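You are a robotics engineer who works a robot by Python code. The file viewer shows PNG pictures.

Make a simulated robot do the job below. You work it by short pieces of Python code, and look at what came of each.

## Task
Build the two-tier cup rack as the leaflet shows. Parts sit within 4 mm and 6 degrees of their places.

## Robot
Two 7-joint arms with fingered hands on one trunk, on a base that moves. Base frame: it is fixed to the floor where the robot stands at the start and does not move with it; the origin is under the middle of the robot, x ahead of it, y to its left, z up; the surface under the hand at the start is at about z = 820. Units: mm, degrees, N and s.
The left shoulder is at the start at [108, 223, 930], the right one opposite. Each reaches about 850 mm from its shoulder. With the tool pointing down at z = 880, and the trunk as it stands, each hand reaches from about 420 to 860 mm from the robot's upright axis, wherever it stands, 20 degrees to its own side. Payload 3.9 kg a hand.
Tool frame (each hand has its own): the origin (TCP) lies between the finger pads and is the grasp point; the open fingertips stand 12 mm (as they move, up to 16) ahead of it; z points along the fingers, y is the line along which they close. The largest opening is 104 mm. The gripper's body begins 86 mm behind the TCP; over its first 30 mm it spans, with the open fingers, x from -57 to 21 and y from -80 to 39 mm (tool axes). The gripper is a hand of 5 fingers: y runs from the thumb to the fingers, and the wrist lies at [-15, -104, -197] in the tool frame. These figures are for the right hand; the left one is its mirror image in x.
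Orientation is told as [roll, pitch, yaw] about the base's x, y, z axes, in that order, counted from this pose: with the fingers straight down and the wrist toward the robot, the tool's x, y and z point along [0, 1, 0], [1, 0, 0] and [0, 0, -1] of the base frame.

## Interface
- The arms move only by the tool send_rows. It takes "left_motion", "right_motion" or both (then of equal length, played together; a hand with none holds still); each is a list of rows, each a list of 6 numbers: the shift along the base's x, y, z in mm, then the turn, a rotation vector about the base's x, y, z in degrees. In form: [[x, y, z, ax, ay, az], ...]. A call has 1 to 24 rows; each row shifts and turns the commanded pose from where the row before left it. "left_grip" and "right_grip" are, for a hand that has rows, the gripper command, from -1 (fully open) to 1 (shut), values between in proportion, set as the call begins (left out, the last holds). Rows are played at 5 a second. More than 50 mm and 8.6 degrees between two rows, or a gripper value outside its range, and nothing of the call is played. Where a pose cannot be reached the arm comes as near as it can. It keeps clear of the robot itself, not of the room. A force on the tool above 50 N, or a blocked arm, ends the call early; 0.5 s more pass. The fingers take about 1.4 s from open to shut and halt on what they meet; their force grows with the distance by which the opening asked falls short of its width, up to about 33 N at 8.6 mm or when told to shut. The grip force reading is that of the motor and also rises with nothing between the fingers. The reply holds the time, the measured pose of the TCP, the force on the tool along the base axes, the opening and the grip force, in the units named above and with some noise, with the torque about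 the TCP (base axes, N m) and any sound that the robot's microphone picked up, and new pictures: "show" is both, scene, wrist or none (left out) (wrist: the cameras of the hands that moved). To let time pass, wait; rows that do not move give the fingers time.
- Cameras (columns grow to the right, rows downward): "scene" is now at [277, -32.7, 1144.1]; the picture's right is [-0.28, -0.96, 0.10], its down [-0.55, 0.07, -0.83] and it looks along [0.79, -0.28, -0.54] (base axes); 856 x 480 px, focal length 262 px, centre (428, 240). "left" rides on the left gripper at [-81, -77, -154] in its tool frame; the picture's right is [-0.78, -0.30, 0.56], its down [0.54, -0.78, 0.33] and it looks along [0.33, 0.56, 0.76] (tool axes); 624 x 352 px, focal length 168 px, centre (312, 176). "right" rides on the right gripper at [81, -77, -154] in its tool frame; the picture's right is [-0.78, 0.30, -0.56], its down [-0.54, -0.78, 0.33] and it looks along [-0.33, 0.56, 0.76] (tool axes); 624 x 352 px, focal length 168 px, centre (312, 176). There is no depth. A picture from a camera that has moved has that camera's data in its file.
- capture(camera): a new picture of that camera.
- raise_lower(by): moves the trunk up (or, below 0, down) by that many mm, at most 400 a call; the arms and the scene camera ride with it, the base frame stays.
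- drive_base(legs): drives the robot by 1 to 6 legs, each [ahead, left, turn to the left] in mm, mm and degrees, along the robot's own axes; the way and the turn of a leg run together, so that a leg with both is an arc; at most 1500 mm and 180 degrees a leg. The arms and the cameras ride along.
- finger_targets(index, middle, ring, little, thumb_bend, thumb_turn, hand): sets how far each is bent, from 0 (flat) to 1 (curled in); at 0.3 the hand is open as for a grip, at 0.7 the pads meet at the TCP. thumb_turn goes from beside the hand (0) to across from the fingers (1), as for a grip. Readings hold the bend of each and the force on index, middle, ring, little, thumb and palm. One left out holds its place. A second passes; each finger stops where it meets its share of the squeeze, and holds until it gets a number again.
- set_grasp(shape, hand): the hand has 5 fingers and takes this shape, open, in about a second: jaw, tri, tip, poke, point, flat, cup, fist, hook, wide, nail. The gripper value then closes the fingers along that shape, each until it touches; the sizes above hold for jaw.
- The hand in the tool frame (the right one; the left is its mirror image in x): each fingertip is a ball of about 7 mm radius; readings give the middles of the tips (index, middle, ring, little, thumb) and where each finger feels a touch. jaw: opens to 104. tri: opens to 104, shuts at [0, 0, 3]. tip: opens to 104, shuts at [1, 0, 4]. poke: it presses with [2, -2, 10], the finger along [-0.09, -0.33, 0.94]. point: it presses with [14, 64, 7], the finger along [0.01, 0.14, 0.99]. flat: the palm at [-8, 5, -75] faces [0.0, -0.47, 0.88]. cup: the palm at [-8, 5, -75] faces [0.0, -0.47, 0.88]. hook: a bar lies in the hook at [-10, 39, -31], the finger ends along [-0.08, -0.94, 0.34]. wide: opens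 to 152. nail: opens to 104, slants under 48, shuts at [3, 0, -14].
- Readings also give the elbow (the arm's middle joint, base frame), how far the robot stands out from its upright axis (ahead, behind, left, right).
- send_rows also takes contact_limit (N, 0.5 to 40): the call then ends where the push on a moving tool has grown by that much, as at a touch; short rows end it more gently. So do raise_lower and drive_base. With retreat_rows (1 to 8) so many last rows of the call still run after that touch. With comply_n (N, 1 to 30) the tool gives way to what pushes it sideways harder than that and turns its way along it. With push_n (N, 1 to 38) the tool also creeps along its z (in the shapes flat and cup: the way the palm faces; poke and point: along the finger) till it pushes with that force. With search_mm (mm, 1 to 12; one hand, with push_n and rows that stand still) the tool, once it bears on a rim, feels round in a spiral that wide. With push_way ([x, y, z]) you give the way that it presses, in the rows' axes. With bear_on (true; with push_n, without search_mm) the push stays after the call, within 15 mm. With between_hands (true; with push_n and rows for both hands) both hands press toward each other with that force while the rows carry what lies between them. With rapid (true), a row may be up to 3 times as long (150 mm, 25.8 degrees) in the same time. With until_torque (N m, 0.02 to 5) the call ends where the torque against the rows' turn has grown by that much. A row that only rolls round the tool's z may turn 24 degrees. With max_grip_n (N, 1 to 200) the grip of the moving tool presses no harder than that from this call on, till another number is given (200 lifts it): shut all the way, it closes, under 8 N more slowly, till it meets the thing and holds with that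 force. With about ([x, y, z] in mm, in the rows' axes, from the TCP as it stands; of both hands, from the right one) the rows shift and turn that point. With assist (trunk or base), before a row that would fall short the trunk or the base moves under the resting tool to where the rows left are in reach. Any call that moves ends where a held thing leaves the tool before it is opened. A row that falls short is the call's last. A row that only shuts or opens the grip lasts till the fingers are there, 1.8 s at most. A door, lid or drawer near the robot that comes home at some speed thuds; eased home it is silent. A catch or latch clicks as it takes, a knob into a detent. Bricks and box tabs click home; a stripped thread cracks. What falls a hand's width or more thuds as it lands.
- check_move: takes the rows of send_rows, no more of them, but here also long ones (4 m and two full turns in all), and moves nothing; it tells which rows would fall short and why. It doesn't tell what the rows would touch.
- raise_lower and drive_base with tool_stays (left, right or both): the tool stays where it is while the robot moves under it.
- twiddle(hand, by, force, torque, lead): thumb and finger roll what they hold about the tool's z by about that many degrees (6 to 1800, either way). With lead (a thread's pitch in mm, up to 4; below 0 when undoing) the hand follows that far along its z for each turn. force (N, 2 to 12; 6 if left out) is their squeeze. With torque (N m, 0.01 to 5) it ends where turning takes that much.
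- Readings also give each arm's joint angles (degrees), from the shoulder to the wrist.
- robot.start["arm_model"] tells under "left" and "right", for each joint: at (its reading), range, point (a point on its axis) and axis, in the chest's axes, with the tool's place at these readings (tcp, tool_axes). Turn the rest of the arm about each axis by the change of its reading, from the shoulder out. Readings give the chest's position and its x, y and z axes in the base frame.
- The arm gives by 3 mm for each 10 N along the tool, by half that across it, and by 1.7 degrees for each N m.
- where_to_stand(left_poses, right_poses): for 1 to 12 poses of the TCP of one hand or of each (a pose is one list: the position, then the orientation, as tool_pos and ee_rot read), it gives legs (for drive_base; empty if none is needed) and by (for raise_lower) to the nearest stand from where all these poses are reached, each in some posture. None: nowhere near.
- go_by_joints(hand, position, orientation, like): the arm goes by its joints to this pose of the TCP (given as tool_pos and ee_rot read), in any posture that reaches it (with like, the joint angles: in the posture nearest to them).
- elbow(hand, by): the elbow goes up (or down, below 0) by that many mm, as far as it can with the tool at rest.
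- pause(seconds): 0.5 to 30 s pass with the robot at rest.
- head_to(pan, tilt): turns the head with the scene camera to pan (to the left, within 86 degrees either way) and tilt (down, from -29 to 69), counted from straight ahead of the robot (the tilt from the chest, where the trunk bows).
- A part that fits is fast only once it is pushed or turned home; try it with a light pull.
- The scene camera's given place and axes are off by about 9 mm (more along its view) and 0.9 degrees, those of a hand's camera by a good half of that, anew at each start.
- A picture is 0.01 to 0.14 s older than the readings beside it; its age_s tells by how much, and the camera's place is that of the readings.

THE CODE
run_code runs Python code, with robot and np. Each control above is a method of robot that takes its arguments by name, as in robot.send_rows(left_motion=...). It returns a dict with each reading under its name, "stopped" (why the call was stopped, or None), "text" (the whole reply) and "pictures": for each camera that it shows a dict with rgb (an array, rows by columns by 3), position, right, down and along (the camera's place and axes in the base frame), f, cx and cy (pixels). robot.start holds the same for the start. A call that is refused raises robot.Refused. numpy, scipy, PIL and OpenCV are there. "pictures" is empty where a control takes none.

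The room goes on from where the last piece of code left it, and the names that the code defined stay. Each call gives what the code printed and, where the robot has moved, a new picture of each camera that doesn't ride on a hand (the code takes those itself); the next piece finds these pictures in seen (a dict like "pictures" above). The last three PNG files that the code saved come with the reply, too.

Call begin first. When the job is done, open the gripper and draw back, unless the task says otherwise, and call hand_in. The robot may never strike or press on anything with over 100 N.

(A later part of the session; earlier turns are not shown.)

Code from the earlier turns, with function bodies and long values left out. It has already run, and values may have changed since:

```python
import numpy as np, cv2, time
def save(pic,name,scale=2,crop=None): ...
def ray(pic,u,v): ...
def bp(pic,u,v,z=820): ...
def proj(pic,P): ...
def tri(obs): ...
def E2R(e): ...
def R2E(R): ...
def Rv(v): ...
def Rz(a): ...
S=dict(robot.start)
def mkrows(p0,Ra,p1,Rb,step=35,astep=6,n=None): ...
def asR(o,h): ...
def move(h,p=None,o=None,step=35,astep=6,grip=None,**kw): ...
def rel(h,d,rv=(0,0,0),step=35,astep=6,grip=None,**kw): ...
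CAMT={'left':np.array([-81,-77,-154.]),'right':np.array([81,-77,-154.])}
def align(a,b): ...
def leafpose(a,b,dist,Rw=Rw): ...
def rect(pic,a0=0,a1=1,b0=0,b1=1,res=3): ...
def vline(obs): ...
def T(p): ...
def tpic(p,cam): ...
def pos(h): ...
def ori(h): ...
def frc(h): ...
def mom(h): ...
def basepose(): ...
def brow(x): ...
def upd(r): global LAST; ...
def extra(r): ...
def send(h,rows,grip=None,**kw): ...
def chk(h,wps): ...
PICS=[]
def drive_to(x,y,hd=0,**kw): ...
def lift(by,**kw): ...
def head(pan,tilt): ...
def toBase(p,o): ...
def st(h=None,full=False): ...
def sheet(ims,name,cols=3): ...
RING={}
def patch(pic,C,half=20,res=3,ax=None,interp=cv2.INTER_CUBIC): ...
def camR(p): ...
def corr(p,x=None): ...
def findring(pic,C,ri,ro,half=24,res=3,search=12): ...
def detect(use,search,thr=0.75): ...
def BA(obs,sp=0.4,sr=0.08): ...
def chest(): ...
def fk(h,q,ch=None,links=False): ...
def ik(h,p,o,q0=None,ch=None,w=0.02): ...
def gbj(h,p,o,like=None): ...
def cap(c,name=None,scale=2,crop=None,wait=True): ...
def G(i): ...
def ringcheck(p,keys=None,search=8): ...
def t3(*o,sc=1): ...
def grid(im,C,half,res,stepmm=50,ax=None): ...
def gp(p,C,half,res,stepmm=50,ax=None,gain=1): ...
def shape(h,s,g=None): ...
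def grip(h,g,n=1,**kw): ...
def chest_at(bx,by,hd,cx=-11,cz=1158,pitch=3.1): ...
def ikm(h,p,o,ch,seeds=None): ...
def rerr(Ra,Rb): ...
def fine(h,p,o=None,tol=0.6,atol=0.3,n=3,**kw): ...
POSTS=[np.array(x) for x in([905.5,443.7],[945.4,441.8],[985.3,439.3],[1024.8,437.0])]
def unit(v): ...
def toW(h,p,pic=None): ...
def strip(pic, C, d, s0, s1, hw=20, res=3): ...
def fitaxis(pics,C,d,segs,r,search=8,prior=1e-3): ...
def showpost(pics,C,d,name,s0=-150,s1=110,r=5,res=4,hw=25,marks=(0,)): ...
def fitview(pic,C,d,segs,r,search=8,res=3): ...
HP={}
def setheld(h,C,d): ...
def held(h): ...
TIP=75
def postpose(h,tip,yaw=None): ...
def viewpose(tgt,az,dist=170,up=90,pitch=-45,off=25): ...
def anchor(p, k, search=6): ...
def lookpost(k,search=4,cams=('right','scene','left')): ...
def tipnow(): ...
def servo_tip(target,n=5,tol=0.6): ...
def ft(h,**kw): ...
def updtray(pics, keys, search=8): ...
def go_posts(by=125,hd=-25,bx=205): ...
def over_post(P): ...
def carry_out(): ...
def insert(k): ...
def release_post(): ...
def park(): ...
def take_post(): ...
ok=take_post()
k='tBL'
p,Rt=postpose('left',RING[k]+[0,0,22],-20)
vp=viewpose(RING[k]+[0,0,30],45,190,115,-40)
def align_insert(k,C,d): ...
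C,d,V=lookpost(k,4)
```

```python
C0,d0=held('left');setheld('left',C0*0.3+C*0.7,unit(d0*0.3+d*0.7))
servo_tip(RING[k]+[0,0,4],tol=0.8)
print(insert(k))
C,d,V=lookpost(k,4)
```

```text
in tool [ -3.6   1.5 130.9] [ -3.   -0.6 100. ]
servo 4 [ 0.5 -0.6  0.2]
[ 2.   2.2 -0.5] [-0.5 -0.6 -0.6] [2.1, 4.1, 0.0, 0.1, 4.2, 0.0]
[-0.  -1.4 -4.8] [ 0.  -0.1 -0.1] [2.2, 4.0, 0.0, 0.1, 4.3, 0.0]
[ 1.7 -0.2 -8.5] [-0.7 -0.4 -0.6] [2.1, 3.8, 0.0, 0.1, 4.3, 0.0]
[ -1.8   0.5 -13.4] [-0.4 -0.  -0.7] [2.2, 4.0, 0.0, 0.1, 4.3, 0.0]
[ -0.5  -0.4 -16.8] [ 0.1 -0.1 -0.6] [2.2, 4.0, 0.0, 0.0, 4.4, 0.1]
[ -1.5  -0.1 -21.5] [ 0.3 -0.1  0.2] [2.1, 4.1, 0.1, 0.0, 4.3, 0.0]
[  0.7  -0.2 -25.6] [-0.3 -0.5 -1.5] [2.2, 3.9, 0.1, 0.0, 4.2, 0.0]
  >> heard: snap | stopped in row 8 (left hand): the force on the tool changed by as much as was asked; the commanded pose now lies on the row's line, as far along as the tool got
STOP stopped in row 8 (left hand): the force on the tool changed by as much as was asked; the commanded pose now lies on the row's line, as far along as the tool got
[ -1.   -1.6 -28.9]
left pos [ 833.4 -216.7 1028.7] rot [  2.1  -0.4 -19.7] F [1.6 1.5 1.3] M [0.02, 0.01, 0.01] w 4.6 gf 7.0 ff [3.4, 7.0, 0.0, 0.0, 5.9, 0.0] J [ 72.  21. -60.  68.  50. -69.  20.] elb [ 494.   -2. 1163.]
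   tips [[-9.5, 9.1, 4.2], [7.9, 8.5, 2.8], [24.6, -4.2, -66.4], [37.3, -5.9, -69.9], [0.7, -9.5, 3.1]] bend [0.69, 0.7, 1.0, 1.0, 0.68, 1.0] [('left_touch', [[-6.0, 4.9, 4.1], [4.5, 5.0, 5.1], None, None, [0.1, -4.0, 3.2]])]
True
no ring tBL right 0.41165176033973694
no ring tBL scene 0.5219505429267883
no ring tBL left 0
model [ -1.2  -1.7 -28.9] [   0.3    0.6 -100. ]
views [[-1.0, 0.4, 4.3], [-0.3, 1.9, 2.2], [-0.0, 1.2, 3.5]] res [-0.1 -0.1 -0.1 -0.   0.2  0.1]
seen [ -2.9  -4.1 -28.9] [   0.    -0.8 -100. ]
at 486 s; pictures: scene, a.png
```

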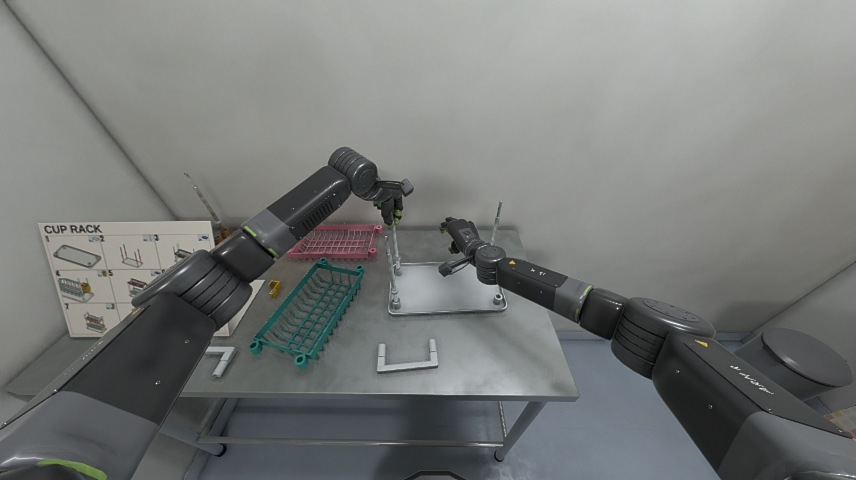

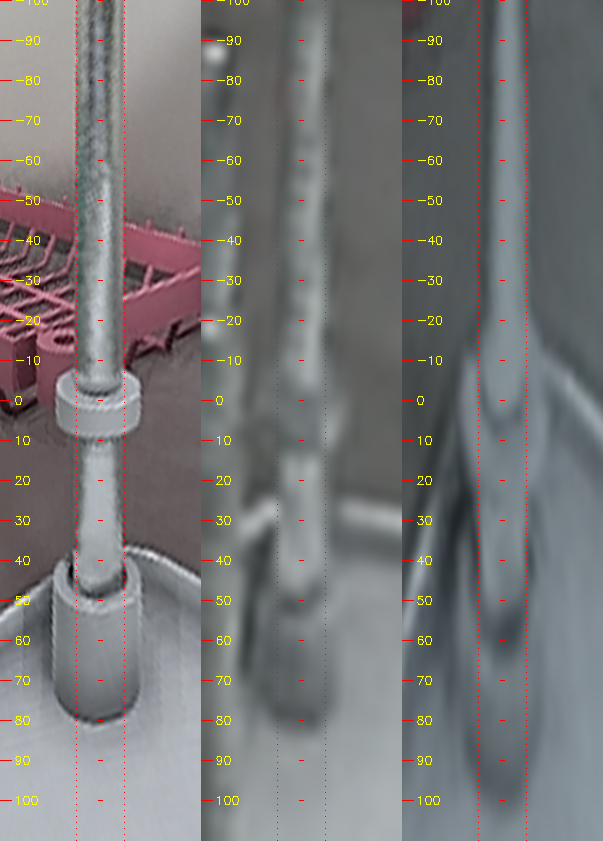

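```python
release_post()
move('right',[740,-420,950],None,step=25);move('right',[660,-480,1080],[0,-35,15])
park()
def go_posts(by=125,hd=-25,bx=205):
    b=basepose()
    r=upd(robot.drive_base(legs=[[0,0,float(hd-b[2])]]));extra(r)
    drive_to(bx-25,by,basepose()[2]);drive_to(bx,by,hd)
go_posts(125,-35,208); st()
P=POSTS[3]
chk('left',[([880,300,1200],[0,0,20]),([*P,1135],[0,0,55]),([*P,1037],[0,0,55]),([*P,1165],[0,0,55])])
```

```text
left pos [ 833.8 -217.3 1029.2] rot [  2.2  -0.2 -19.7] F [ 0.6 -1.2 -0.4] M [-0.01, -0.0, -0.01] w 32.1 gf 0.0 ff [0.0, 0.0, 0.0, 0.0, 0.0, 0.0] J [ 72.  21. -60.  68.  50. -69.  20.] elb [ 494.   -2. 1163.]
left pos [ 832.8 -215.7 1128.5] rot [  2.2  -0.2 -19.7] F [ 0.3 -0.5  0.2] M [0.01, -0.01, -0.03] w 32.3 gf 0.1 ff [0.0, 0.0, 0.0, 0.0, 0.1, 0.0] J [ 81.  20. -56.  67.  54. -79.  18.] elb [ 507.  -10. 1211.]
left pos [ 719.3  -78.7 1223. ] rot [-0.1 -0.1  0.1] F [ 0.1 -1.   0.2] M [0.04, -0.03, 0.03] w 32.3 gf 0.0 ff [0.0, 0.1, 0.0, 0.0, 0.0, 0.1] J [  84.   42.  -48.   96.   60. -101.   39.] elb [ 450.  107. 1235.]
right pos [ 619.7 -588.  1200.1] rot [  0.1 -25.4   9.6] F [-0.4  0.4  0. ] M [0.02, 0.01, 0.0] w 43.5 gf 0.2 ff [0.1, 0.1, 0.0, 0.0, 0.0, 0.0] J [ 88.  80. -68. 135.  57. -61.  54.] elb [ 265. -866. 1258.]
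base [174.3 118.1 -35. ]
base [204.8 127.8 -35. ]
left pos [ 789.2   17.1 1222.4] rot [ -0.1  -0.2 -34.8] F [-0.3 -0.8  0.1] M [0.02, 0.04, -0.01] w 32.3 gf 0.1 ff [0.1, 0.0, 0.1, 0.0, 0.1, 0.0] J [  84.   42.  -48.   96.   60. -101.   39.] elb [ 672.  329. 1234.]
right pos [ 414.1 -340.3 1199.6] rot [  0.1 -25.4 -25.4] F [-0.8 -0.3  0.5] M [-0.01, -0.0, -0.02] w 43.5 gf 0.0 ff [0.0, 0.0, 0.0, 0.0, 0.0, 0.0] J [ 88.  80. -68. 135.  57. -62.  54.] elb [ -36. -368. 1255.]
every row is in reach
at 508 s; pictures: scene
```

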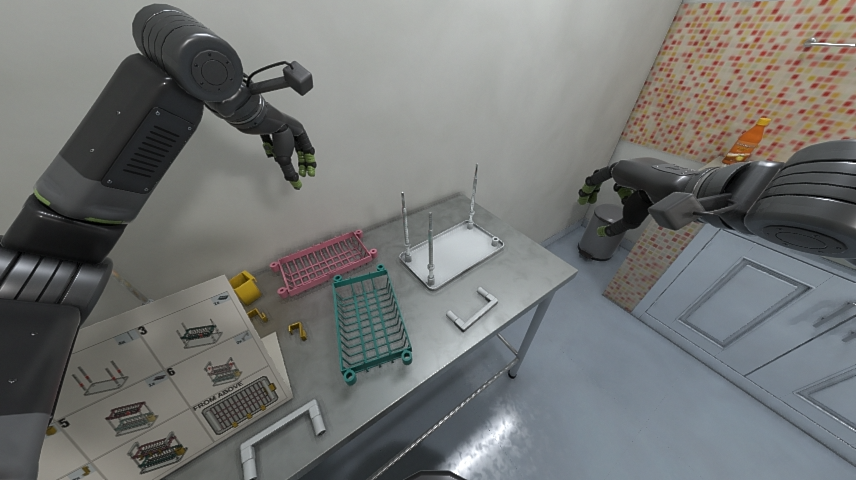

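```python
shape('left','tri',0.5)
move('left',[900,250,1200],[0,0,20]);st('left')
move('left',[980,437,1140],[0,0,55]);st('left')
r=move('left',[*P,1125],[0,0,55],step=8,contact_limit=4);st('left')
a=cap('left')
sheet([gp(a,[*P,1092],15,10,5),gp(a,[*P,905],30,5,5)],'a.png',2)
if not r['stopped']:
    move('left',[*P,1037],[0,0,55],step=10,contact_limit=4); fine('left',[*P,1037],[0,0,55]); st('left',True)
a=cap('left','b.png',3,(130,60,450,300))
```

```text
left pos [ 900.9  250.6 1199.7] rot [-0.1  0.2 19.8] F [-0.4  0.2 -0.7] M [0.0, 0.02, 0.03] w 26.5 gf 0.0 ff [0.0, 0.0, 0.1, 0.0, 0.0, 0.1] J [  79.   61.  -46.   88.   44. -110.   60.] elb [ 645.  431. 1233.]
left pos [ 982.5  435.  1140.8] rot [ 0.3 -0.2 55. ] F [-0.1 -0.6  0.2] M [-0.01, 0.03, 0.0] w 26.5 gf 0.0 ff [0.0, 0.1, 0.0, 0.0, 0.0, 0.1] J [  79.   64.  -50.   56.   31. -100.   66.] elb [ 641.  444. 1232.]
left pos [1023.   438.2 1125.9] rot [-0.1 -0.1 55. ] F [ 0.2  0.6 -0.1] M [0.02, 0.01, 0.03] w 26.5 gf 0.0 ff [0.0, 0.0, 0.1, 0.0, 0.0, 0.0] J [ 85.  55. -51.  36.  26. -90.  61.] elb [ 661.  396. 1244.]
left pos [1026.9  437.7 1036.5] rot [ 0.   0.2 55. ] F [-0.3 -0.  -0.2] M [-0.04, 0.01, 0.0] w 26.5 gf 0.1 ff [0.0, 0.1, 0.1, 0.1, 0.1, 0.0] J [ 73.  55. -48.  36.  28. -82.  66.] elb [ 657.  402. 1204.]
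   tips [[-8.8, 20.7, 4.2], [8.8, 20.0, 3.0], [24.9, -7.1, -54.2], [36.0, -7.9, -62.4], [0.1, -21.0, 2.4]] bend [0.59, 0.61, 0.95, 0.96, 0.6, 1.0] []
at 525 s; pictures: scene, a.png, b.png
```

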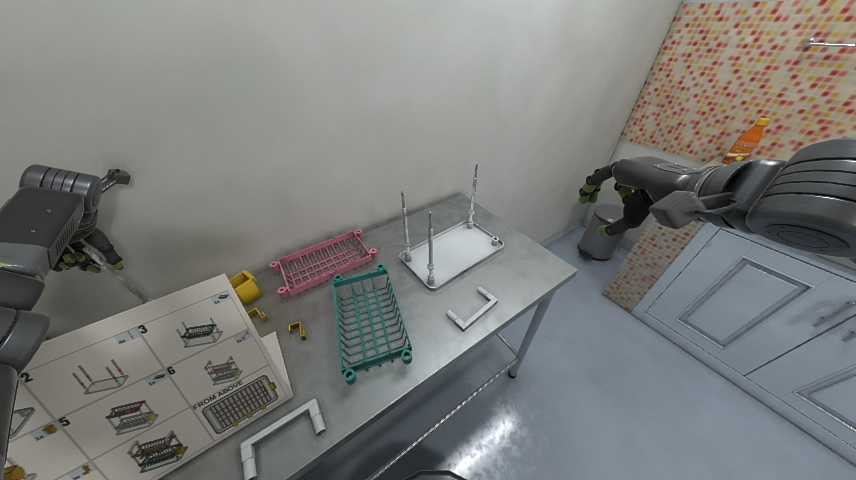

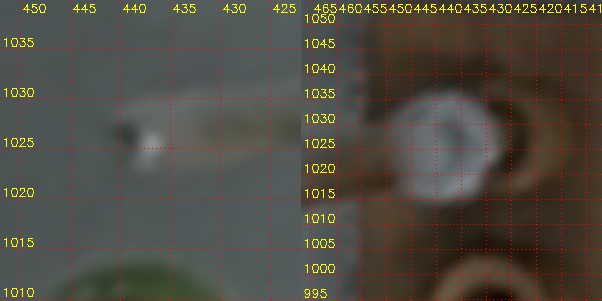

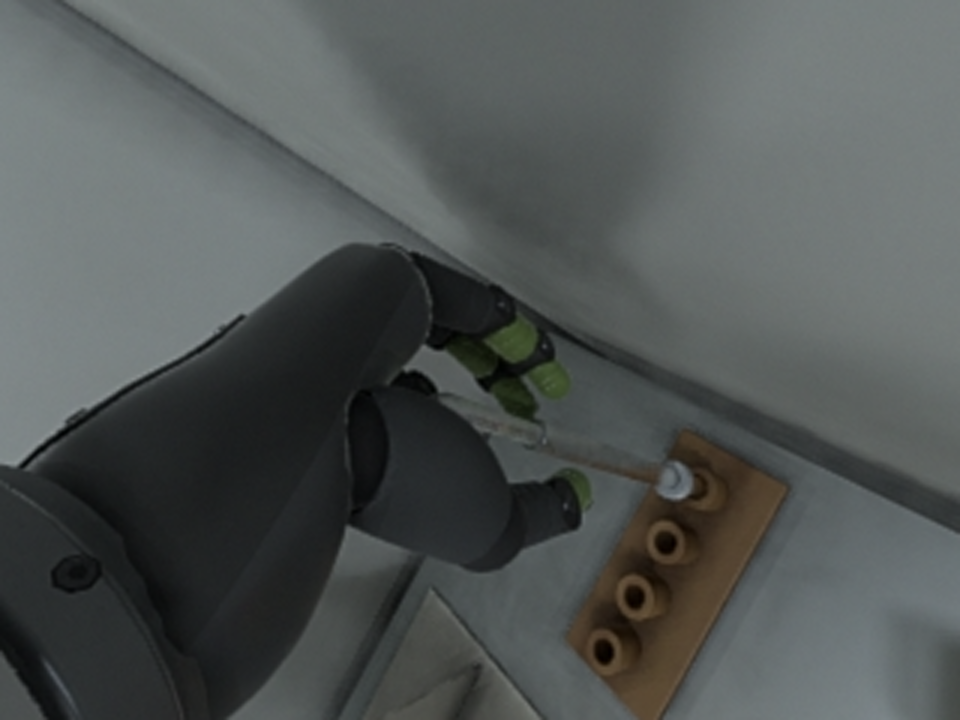

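```python
rel('left',[-1,0,0])
ok=take_post();print(ok)
if ok:
    move('left',[990,437,1165],[0,0,55],step=15)
    move('left',[930,350,1170],[0,0,40],step=15)
    move('left',[930,130,1170],[0,0,-10],step=20)
    move('left',[935,60,1170],[0,0,-25],step=20); st('left',True)
    drive_to(195,-100,basepose()[2]); st('left')
    assert pos('left')[0]>900
    b_=basepose();drive_to(195,b_[1]+(-360-pos('left')[1]),b_[2]); st('left')
    move('left',[760,-360,1170],[0,0,-25],step=20); st('left')
```

```text
left pos [1025.   437.2 1034.9] rot [ 0.   0.2 55. ] F [-0.3 -0.9 -1.3] M [-0.02, 0.02, 0.03] w 4.9 gf 5.1 ff [2.0, 3.9, 0.0, 0.0, 4.3, 0.1] J [ 73.  55. -48.  37.  28. -83.  66.] elb [ 657.  401. 1202.]
   tips [[-8.2, 6.0, 4.6], [7.7, 9.5, 3.5], [25.8, -4.8, -63.9], [35.7, -6.0, -69.1], [-0.5, -10.0, 3.4]] bend [0.7, 0.68, 1.0, 1.0, 0.68, 1.0] [('left_touch', [[-2.8, 4.0, 3.0], [4.9, 5.4, 3.7], None, None, [0.9, -3.5, 3.3]])]
left pos [1025.3  436.6 1116.4] rot [ 0.   0.2 55. ] F [ 0.7 -0.5 -0.7] M [-0.01, -0.01, -0.03] w 3.9 gf 6.8 ff [2.5, 5.8, 0.1, 0.0, 5.9, 0.1] J [ 84.  54. -50.  34.  25. -88.  60.] elb [ 660.  392. 1246.]
   tips [[-9.4, 6.5, 3.9], [9.2, 9.4, 4.2], [25.4, -3.6, -65.5], [37.7, -6.0, -69.7], [-1.2, -9.9, 2.8]] bend [0.7, 0.68, 1.0, 1.0, 0.68, 1.0] [('left_touch', [[-4.2, 4.3, 3.8], [6.1, 6.2, 3.8], None, None, [0.6, -3.3, 3.2]])]
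[-0.22, 0.26, -0.35]
True
left pos [ 933.9   61.7 1171.3] rot [ -0.2  -0.5 -24.7] F [ 0.6 -0.1 -0.8] M [-0.01, 0.03, -0.04] w 2.8 gf 6.9 ff [2.2, 6.1, 0.0, 0.1, 5.7, 0.0] J [ 82.  42. -49.  68.  52. -86.  25.] elb [ 671.  328. 1227.]
   tips [[-9.0, 5.7, 3.6], [8.8, 9.1, 4.6], [25.4, -3.6, -65.5], [37.7, -6.0, -69.7], [-1.3, -10.1, 4.1]] bend [0.69, 0.69, 1.0, 1.0, 0.68, 1.0] [('left_touch', [[-3.7, 3.4, 3.3], [6.3, 5.7, 4.1], None, None, [0.5, -4.2, 2.6]])]
base [ 201.8 -105.8  -34.8]
left pos [ 925.8 -166.5 1171.4] rot [  0.   -0.1 -24.4] F [-0.  -0.2 -0.6] M [0.01, 0.0, -0.01] w 3.5 gf 5.3 ff [1.8, 6.6, 0.0, 0.0, 5.7, 0.0] J [ 82.  42. -49.  68.  52. -86.  25.] elb [ 661.   96. 1226.]
base [ 190.7 -297.7  -35.1]
left pos [ 917.5 -360.8 1169.9] rot [  0.   -0.1 -24.5] F [-0.   0.4 -1.1] M [0.0, 0.02, 0.0] w 5.4 gf 4.6 ff [1.6, 4.5, 0.0, 0.1, 3.9, 0.1] J [ 82.  42. -49.  68.  52. -86.  25.] elb [ 654.  -97. 1227.]
left pos [ 759.  -359.2 1168.7] rot [  0.    0.2 -24.9] F [ 0.3  1.2 -0.5] M [0.04, 0.03, 0.0] w 4.4 gf 7.0 ff [2.5, 5.1, 0.0, 0.1, 5.7, 0.0] J [  74.   50.  -46.  108.   56. -103.   50.] elb [ 645.  -50. 1198.]
at 548 s; pictures: scene, c.png
```

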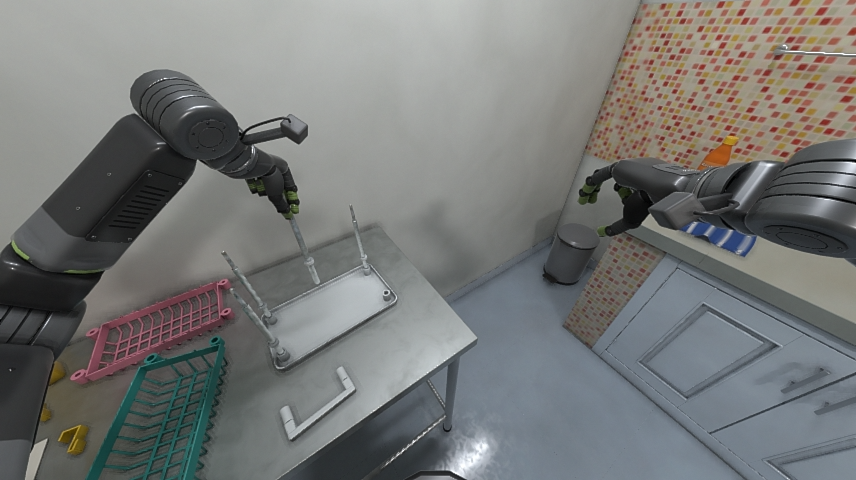

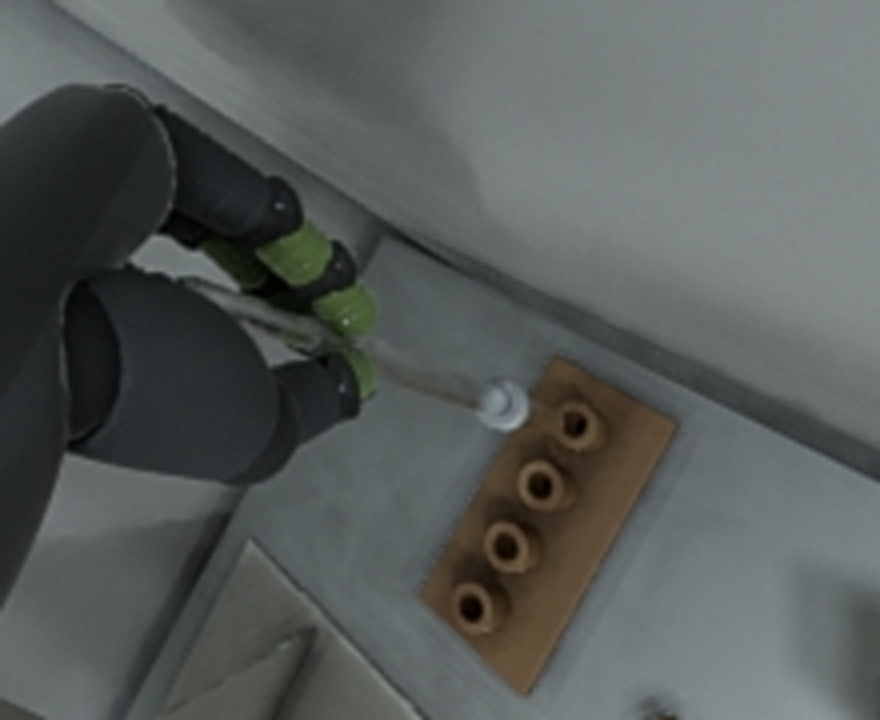

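```python
r=upd(robot.drive_base(legs=[[0,0,float(-basepose()[2])]],tool_stays='left'));extra(r);print(basepose())
drive_to(165,-540,0,tool_stays='left'); st()
k='tFR'
s=cap('scene');o=ringcheck(s,[k]);RING[k]=RING[k]+o[k]
HP['C']=np.array([0,0,131.]);HP['d']=np.array([0,0,1.])
p,Rt=postpose('left',RING[k]+[0,0,22],-20)
move('left',[p[0],p[1],1160],Rt,step=20);move('left',p,Rt,step=15);st('left')
vp=viewpose(RING[k]+[0,0,30],62,190,105,-40);print(vp[0],vp[0]+vp[1]@[-15,-104,-197],vp[0]+vp[1]@CAMT['right'])
chk('right',[([740,-720,1050],[0,-40,25]),vp])
move('right',[740,-720,1050],[0,-40,25]);move('right',*vp,step=20);st('right')
C,d,V=lookpost(k,10);save(V[0],'b.png')
```

```text
[ 191.6 -300.2   -0.1]
base [ 165.8 -533.3    0. ]
left pos [ 760.6 -360.1 1170. ] rot [ -0.2   0.1 -25.1] F [ 0.2 -0.  -0.8] M [0.01, 0.0, 0.0] w 5.2 gf 6.9 ff [2.4, 5.3, 0.1, 0.0, 5.6, 0.0] J [ 79.  32. -48.  80.  63. -87.  12.] elb [ 457. -149. 1207.]
right pos [ 600.7 -800.9 1200.1] rot [  0.2 -25.5   9.6] F [0.1 0.6 0.1] M [0.01, 0.03, 0.01] w 43.5 gf 0.0 ff [0.0, 0.1, 0.1, 0.0, 0.0, 0.1] J [ 88.  80. -68. 135.  57. -62.  54.] elb [  247. -1079.  1256.]
{'tFR': [-0.7, -2.6]}
left pos [ 725.  -505.9 1079.3] rot [  0.2  -0.2 -20.4] F [-0.6  0.9 -0.6] M [0.0, -0.01, 0.03] w 5.2 gf 7.2 ff [2.5, 5.5, 0.0, 0.0, 5.7, 0.1] J [ 72.  19. -58.  90.  47. -85.  37.] elb [ 476. -218. 1161.]
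[ 809.1 -643.5  918.2] [ 653.3 -779.6 1002.3] [ 634.2 -673.9  986.7]
every row is in reach
right pos [ 808.5 -646.9  919.6] rot [ -0.  -39.8  36.8] F [-0.5  0.2 -0.8] M [0.03, 0.02, 0.03] w 43.5 gf 0.0 ff [0.0, 0.0, 0.0, 0.0, 0.0, 0.1] J [ 53.  36. -73.  72.   0.   2.  63.] elb [ 402. -935. 1087.]
anchor right tFR [0.9 0.3 0. ] 0.88
anchor scene tFR [0.2 0.3 0. ] 0.96
anchor left tFR [ 1.1 -0.4  0. ] 0.96
model [ 2.7  1.  21.5] [   0.4    0.2 -100. ]
views [[1.7, -2.9, 3.8], [-2.1, -6.7, 3.1], [-1.7, -7.1, 2.7]] res [-0.   0.3 -0.1  0.5  0.2 -0.8]
seen [ 2.9  8.5 21.6] [ -1.    3.3 -99.9]
at 569 s; pictures: scene, a.png, b.png
```

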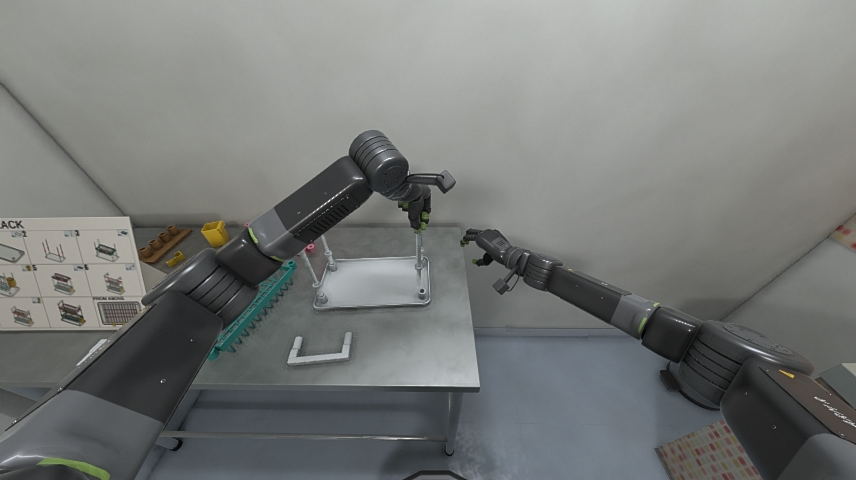

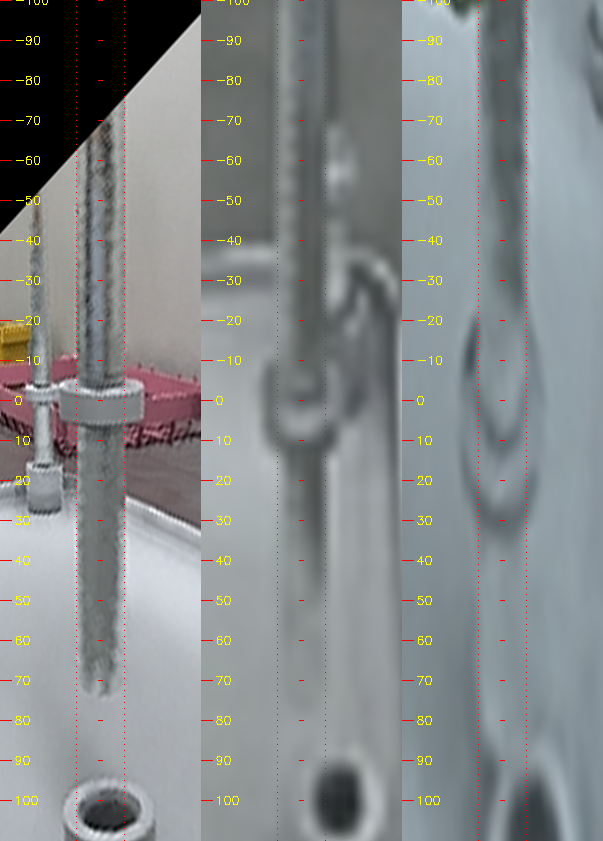

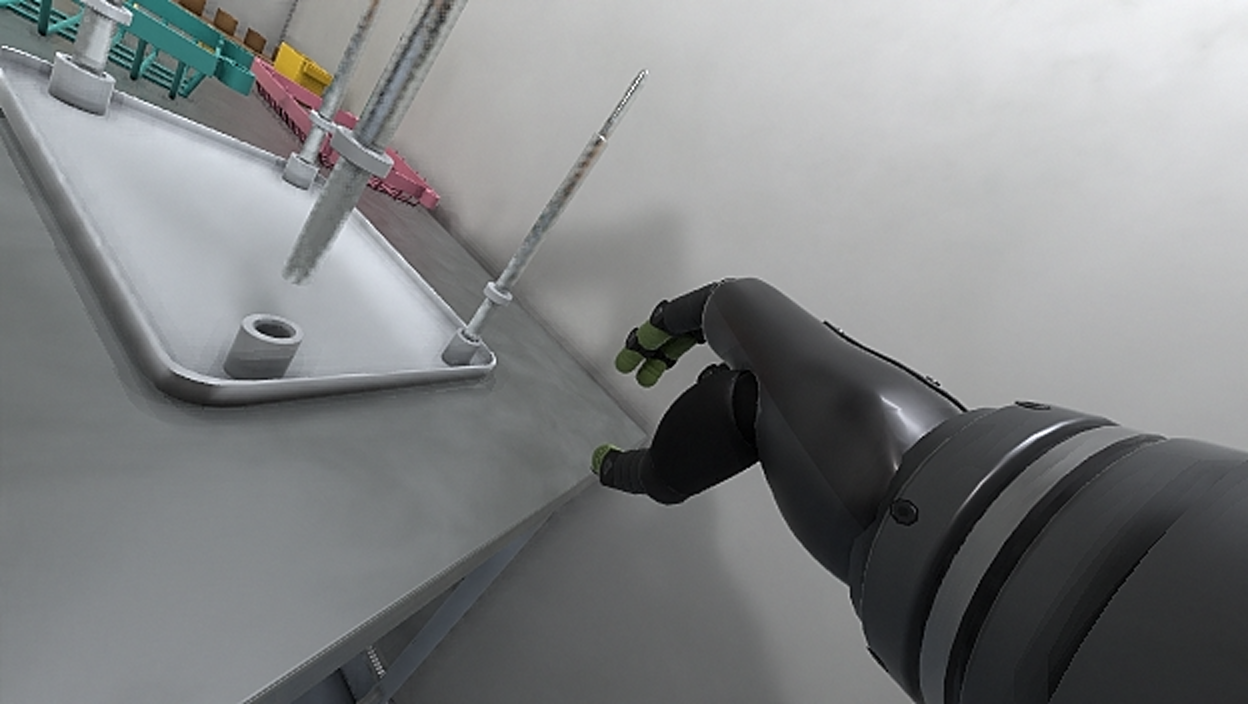

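```python
def align_insert(k,C,d):
    for it in range(4):
        setheld('left',C,d)
        p,Rt=postpose('left',RING[k]+[0,0,7])
        if np.linalg.norm(d[:2])>0.017: move('left',p,Rt,step=4,astep=1)
        servo_tip(RING[k]+[0,0,7],tol=0.8)
        C,d,V=lookpost(k,4)
        e=C+d*TIP-RING[k]
        if np.linalg.norm(e[:2])<1.6 and np.linalg.norm(d[:2])<0.02:
            setheld('left',C,d)
            return insert(k)
    return False
print(align_insert(k,C,d))
C,d,V=lookpost(k,4)
```

```text
in tool [  5.3  -0.6 131. ] [ 2.4 -2.5 99.9]
servo 4 [-0.5  0.1  0.5]
anchor right tFR [1.2 1.3 0. ] 0.79
anchor scene tFR [-1.4 -0.   0. ] 0.74
no ring tFR left 0.42679694294929504
model [-0.2  0.3  7.2] [  -0.6   -0.6 -100. ]
views [[0.9, -0.7, 4.2], [-0.2, -1.3, 2.1], [0.4, -0.4, 3.8]] res [-0.1 -0.2 -0.2 -0.3  0.3  0.4]
seen [-0.3  1.3  7.2] [  -1.3   -0.1 -100. ]
in tool [  6.   -0.4 131. ] [ 2.6 -3.3 99.9]
[0.7 2.2 2.9] [ 0.  -0.4 -0.4] [3.2, 5.3, 0.0, 0.0, 6.0, 0.0]
[1.  0.6 0.5] [ 0.3  0.3 -0.4] [3.2, 5.3, 0.0, 0.1, 6.0, 0.0]
[-0.7  0.8 -4.5] [-0.1  0.9 -1.3] [3.2, 4.8, 0.0, 0.0, 5.7, 0.0]
[-0.4  0.3 -7.5] [-0.2 -0.3  0.2] [3.3, 4.9, 0.0, 0.0, 5.7, 0.1]
[  0.1  -0.2 -11.9] [ 0.1  0.4 -1.2] [3.3, 4.8, 0.1, 0.1, 5.7, 0.0]
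[ -1.4  -0.2 -16.1] [-0.3  0.4 -0.4] [3.3, 5.0, 0.1, 0.0, 5.7, 0.0]
[ -1.4   0.4 -22.3] [-0.2 -0.2 -0.9] [3.2, 5.0, 0.0, 0.0, 5.6, 0.0]
[  1.2  -0.6 -25.2] [-0.6  0.8  0.2] [3.3, 4.9, 0.0, 0.0, 5.6, 0.0]
[  0.1  -0.5 -29.2] [-0.   0.1  0.1] [3.3, 5.0, 0.1, 0.0, 5.8, 0.1]
  >> heard: snap | stopped in row 6 (left hand): the force on the tool changed by as much as was asked; the commanded pose now lies on the row's line, as far along as the tool got
STOP stopped in row 6 (left hand): the force on the tool changed by as much as was asked; the commanded pose now lies on the row's line, as far along as the tool got
[  1.3   0.8 -27.8]
left pos [ 722.1 -506.8 1030. ] rot [ -1.6  -1.3 -20. ] F [-0.3 -0.5  1.5] M [0.0, -0.04, 0.03] w 3.8 gf 7.4 ff [3.5, 5.3, 0.0, 0.0, 6.3, 0.0] J [ 65.  21. -59.  91.  43. -79.  38.] elb [ 465. -214. 1128.]
   tips [[-8.9, 4.7, 4.0], [9.0, 8.4, 2.3], [24.5, -4.0, -66.7], [37.3, -6.0, -70.6], [-0.5, -10.3, 3.2]] bend [0.7, 0.69, 1.0, 1.0, 0.68, 1.0] [('left_touch', [[-4.1, 2.6, 3.7], [4.7, 6.8, 3.8], None, None, [-0.2, -3.8, 2.9]])]
True
no ring tFR right 0.36790794134140015
no ring tFR scene 0.5380687713623047
no ring tFR left 0
model [  1.    0.9 -27.7] [  -1.2    0.3 -100. ]
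views [[0.6, 1.9, 4.7], [-0.8, 4.6, 2.4], [1.1, 1.4, 3.1]] res [-0.1  0.5 -0.3  1.1  0.6 -1.6]
seen [  0.5  -2.9 -27.7] [  -2.1   -2.2 -100. ]
at 583 s; pictures: scene, a.png
```

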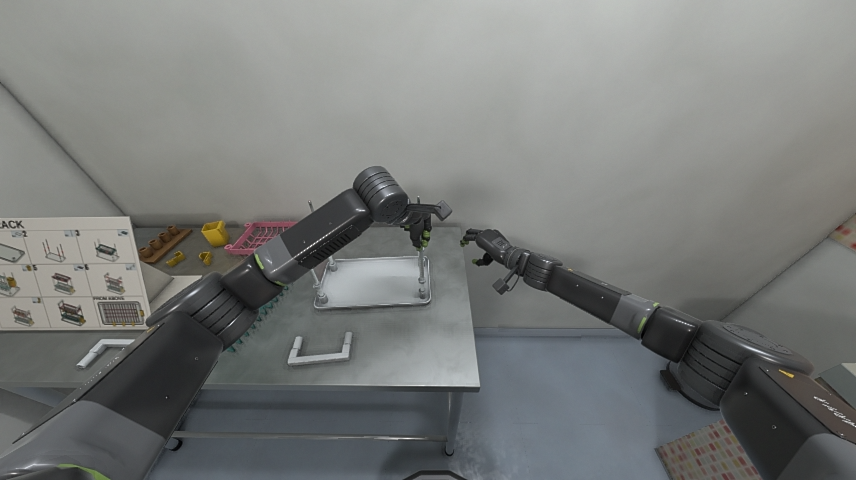

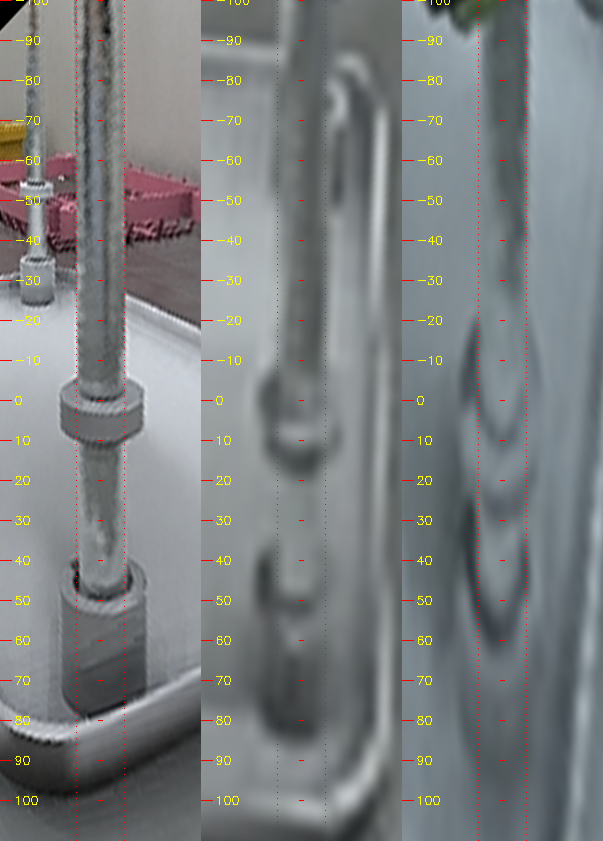

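```python
release_post()
move('left',[720,-330,1220],[0,0,0])
V=[]
move('right',[800,-680,1060],[0,-45,45],step=25);V.append(cap('right','a.png'))
move('right',[640,-640,1100],[0,-45,10]);V.append(cap('right'))
move('left',[650,-200,1220],[0,-15,0]);V.append(cap('left'));V.append(cap('scene'))
move('right',[640,-480,1080],[0,-45,-15]);V.append(cap('right','b.png'))
st()
AX={}
for k in('tFL','tBL','tFR','tBR'):
    vs=[V[0],V[1],V[4]]
    C,d=fitaxis(vs,np.r_[RING[k][:2],899],np.array([0,0,-1.]),[[(-130,-12),(12,40)]]*3,5.8,6);AX[k]=(C,d)
    print(k,C,d*100,'top',C-d*189)
```

```text
left pos [ 721.7 -507.7 1028.5] rot [ -1.6  -1.2 -20. ] F [ 0.3 -0.2 -0.1] M [0.02, -0.0, -0.01] w 31.1 gf 0.0 ff [0.0, 0.0, 0.1, 0.1, 0.1, 0.0] J [ 65.  21. -59.  91.  43. -79.  38.] elb [ 467. -216. 1126.]
left pos [ 722.4 -509.2 1129.3] rot [ -1.6  -1.2 -20. ] F [ 0.2 -0.3  0.1] M [-0.0, -0.02, -0.01] w 31.1 gf 0.1 ff [0.0, 0.0, 0.0, 0.0, 0.0, 0.0] J [ 75.  18. -54.  90.  49. -89.  37.] elb [ 488. -224. 1179.]
left pos [ 649.6 -197.8 1219.7] rot [ -0.  -15.2   0.3] F [-0.2  0.2  0.4] M [0.02, 0.01, 0.0] w 31.1 gf 0.2 ff [0.0, 0.0, 0.0, 0.1, 0.1, 0.0] J [ 66.  65. -32. 116.  60. -86.  37.] elb [ 319.  -19. 1205.]
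right pos [ 641.  -479.3 1079. ] rot [ -0.  -45.2 -15.1] F [-0.2  0.3  0.2] M [0.04, 0.01, -0.07] w 43.5 gf 0.1 ff [0.0, 0.1, 0.1, 0.0, 0.0, 0.0] J [  54.   -1.  -78.  104.  -33. -112.   73.] elb [ 443. -735. 1059.]
views [[-0.7, -0.6, 5.0], [-6.6, -6.6, 0.0], [-6.6, -6.6, 0.0]] res [ 0.8  0.8 -1.6 -1.6  0.9  0.9]
tFL [ 713.6 -209.9  899. ] [   0.1    0.  -100. ] top [ 713.5 -210.  1088. ]
views [[-0.4, -0.3, 2.7], [1.7, 2.1, 4.0], [3.4, 3.3, 4.1]] res [-0.  -0.1  0.   0.3 -0.  -0.1]
tBL [ 835.3 -219.1  899. ] [   0.2    0.  -100. ] top [ 835.  -219.2 1088. ]
views [[1.0, 1.1, 7.5], [1.0, 1.6, 4.8], [2.0, 2.4, 5.0]] res [ 0.5  0.4 -0.6 -0.5  0.5  0.4]
tFR [ 723.2 -508.2  899. ] [  -0.    -0.3 -100. ] top [ 723.2 -507.6 1088. ]
views [[1.6, 1.7, 3.7], [2.7, 3.0, 4.3], [4.1, 5.1, 3.1]] res [ 0.3  0.4 -0.4 -0.6  0.3  0.4]
tBR [ 846. -503.  899.] [  -0.4   -0.4 -100. ] top [ 846.7 -502.2 1088. ]
at 600 s; pictures: scene, a.png, b.png
```

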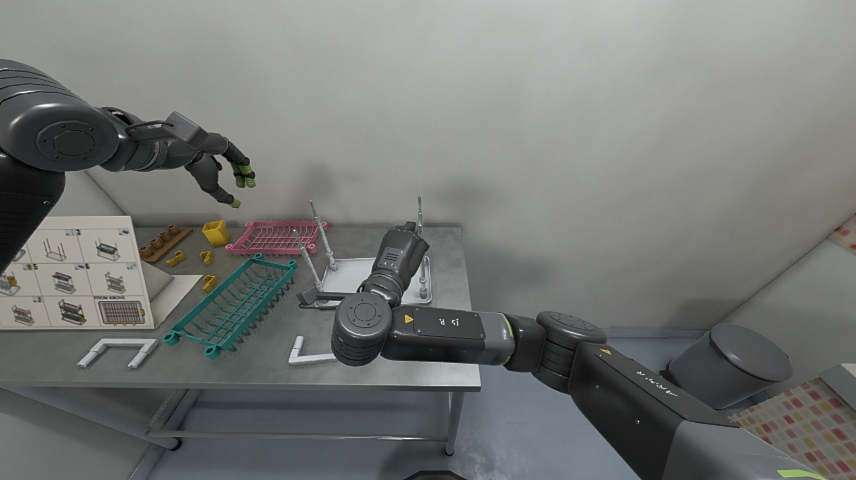

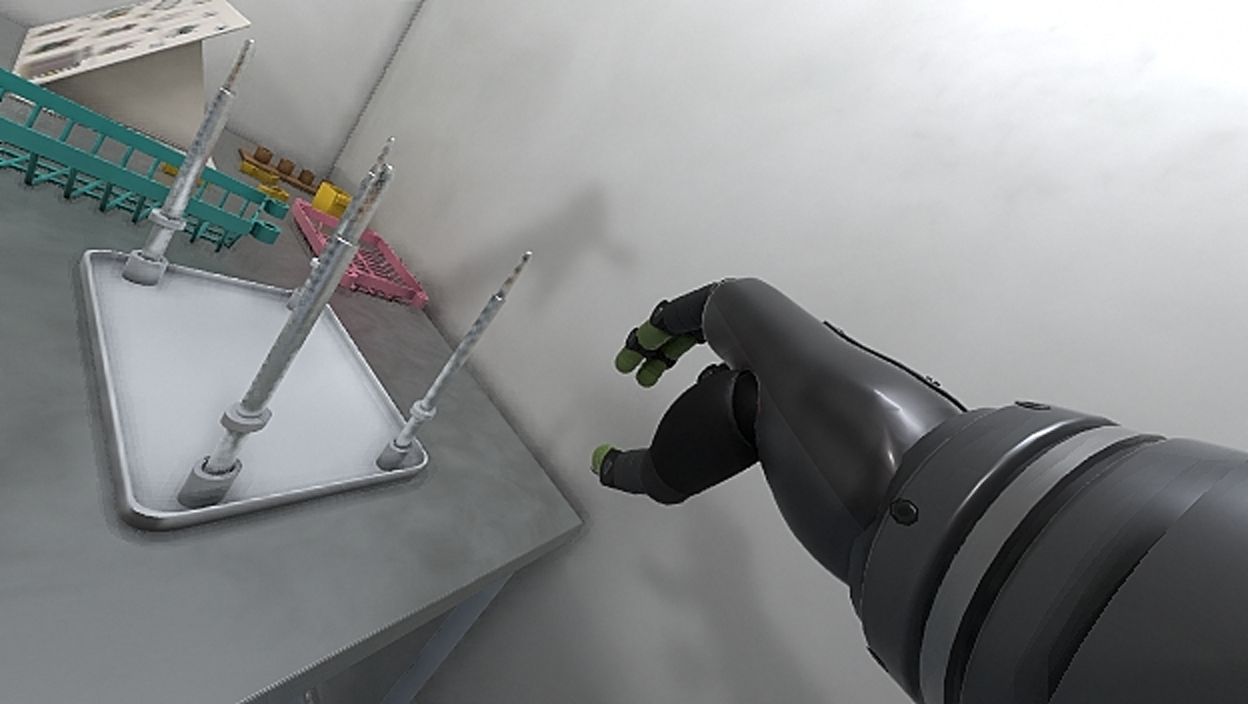

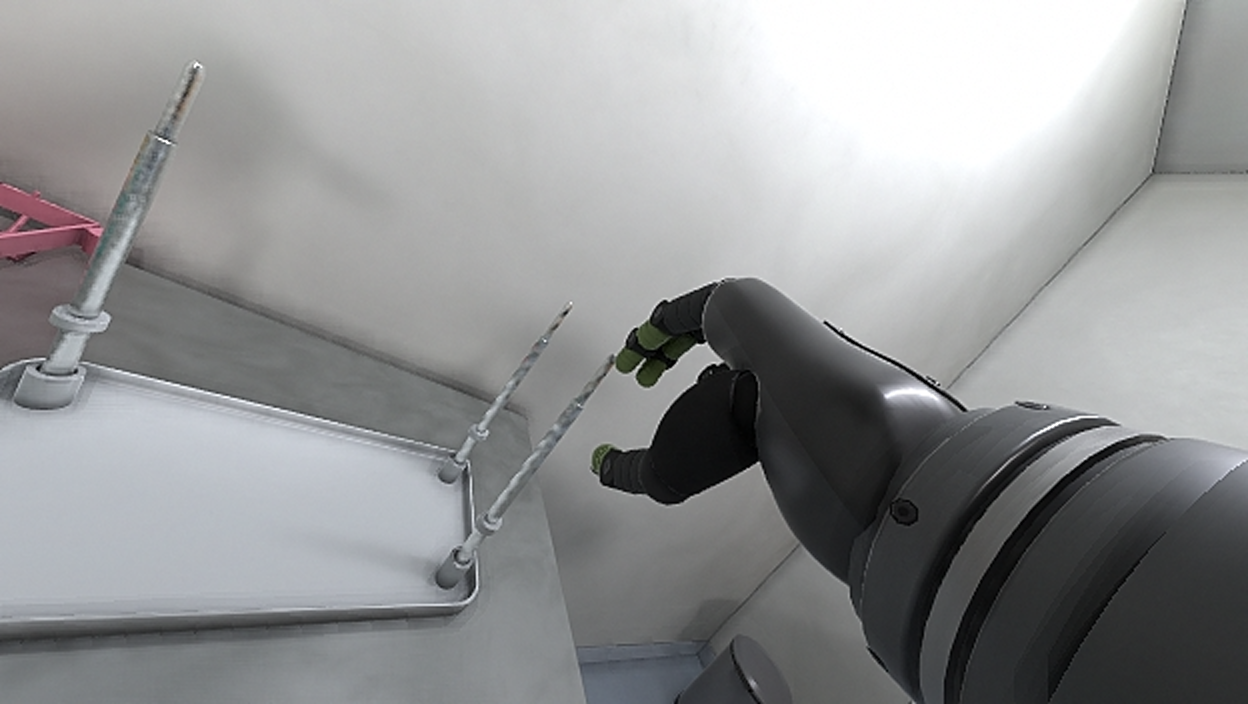

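```python
RING['tFL']=np.array([712.,-223.5,851.7]);RING['tBL']=np.array([835.5,-219,851.7]);RING['tFR']=np.array([723,-507.8,851.7]);RING['tBR']=np.array([846.5,-503,851.7])
gc=np.mean([RING['g'+k] for k in('FL','FR','BL','BR')],0);gl=unit((RING['gBL']+RING['gBR']-RING['gFL']-RING['gFR'])*[1,1,0]);gw=np.cross([0,0,1],gl)
print(gc,gl*100,np.degrees(np.arctan2(gl[1],gl[0])))
for p in PICS[56:]:
    if p['cam']=='right': print(p['id'],p['position'].round(0),end='; ')
def gp2(p,C,half,res,stepmm,ax,gain=1):
    im=np.clip(patch(p,C,half,res,ax).astype(np.float32)*gain,0,255).astype(np.uint8);hx,hy=(half,half) if np.isscalar(half) else half
    for a in np.arange(-(hx//stepmm)*stepmm,hx,stepmm):
        u=int(round((a+hx)*res));im[::5,u]=(255,0,0);cv2.putText(im,'%d'%a,(u+2,12),0,0.4,(255,255,0),1)
    for b in np.arange(-(hy//stepmm)*stepmm,hy,stepmm):
        v=int(round((b+hy)*res));im[v,::5]=(255,0,0);cv2.putText(im,'%d'%b,(2,v-2),0,0.4,(255,255,0),1)
    return im
dn=np.array([0,0,-1.])
sheet([gp2(G(i),gc,(170,100),4,20,(gl,-gw),1.3) for i in(19,42)],'a.png',1)
sheet([gp2(G(i),(gc-gw*77)*[1,1,0]+[0,0,860],(170,50),5,10,(gl,dn),1.3) for i in(24,61,68)],'b.png',1)
```

```text
[688.9  -9.7 884.9] [ 96.3 -26.9  -0. ] -15.609116817871328
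61 [ 537. -220. 1224.]; 65 [ 556. -448. 1104.]; 67 [ 649. -602. 1094.]; 68 [ 708. -430.  991.]; 71 [ 708. -430.  991.]; 74 [ 708. -430.  991.]; 77 [ 708. -430.  991.]; 80 [ 708. -430.  991.]; 81 [ 665. -406.  960.]; 82 [ 586. -521. 1078.]; 85 [ 698. -473. 1022.]; 86 [ 564. -449. 1118.]; 93 [ 741. -654.  981.]; 96 [ 741. -654.  981.]; 99 [ 741. -654.  981.]; 102 [ 741. -654.  981.]; 105 [ 577. -710. 1164.]; 111 [ 702. -350.  996.]; 114 [ 702. -350.  996.]; 117 [ 702. -350.  996.]; 120 [ 702. -350.  996.]; 123 [ 702. -350.  996.]; 126 [ 702. -350.  996.]; 129 [ 702. -349.  996.]; 136 [ 635. -676.  988.]; 139 [ 635. -676.  988.]; 142 [ 635. -676.  988.]; 145 [ 627. -738. 1114.]; 146 [ 463. -588. 1156.]; 149 [ 504. -359. 1133.];
at 600 s; pictures: a.png, b.png
```

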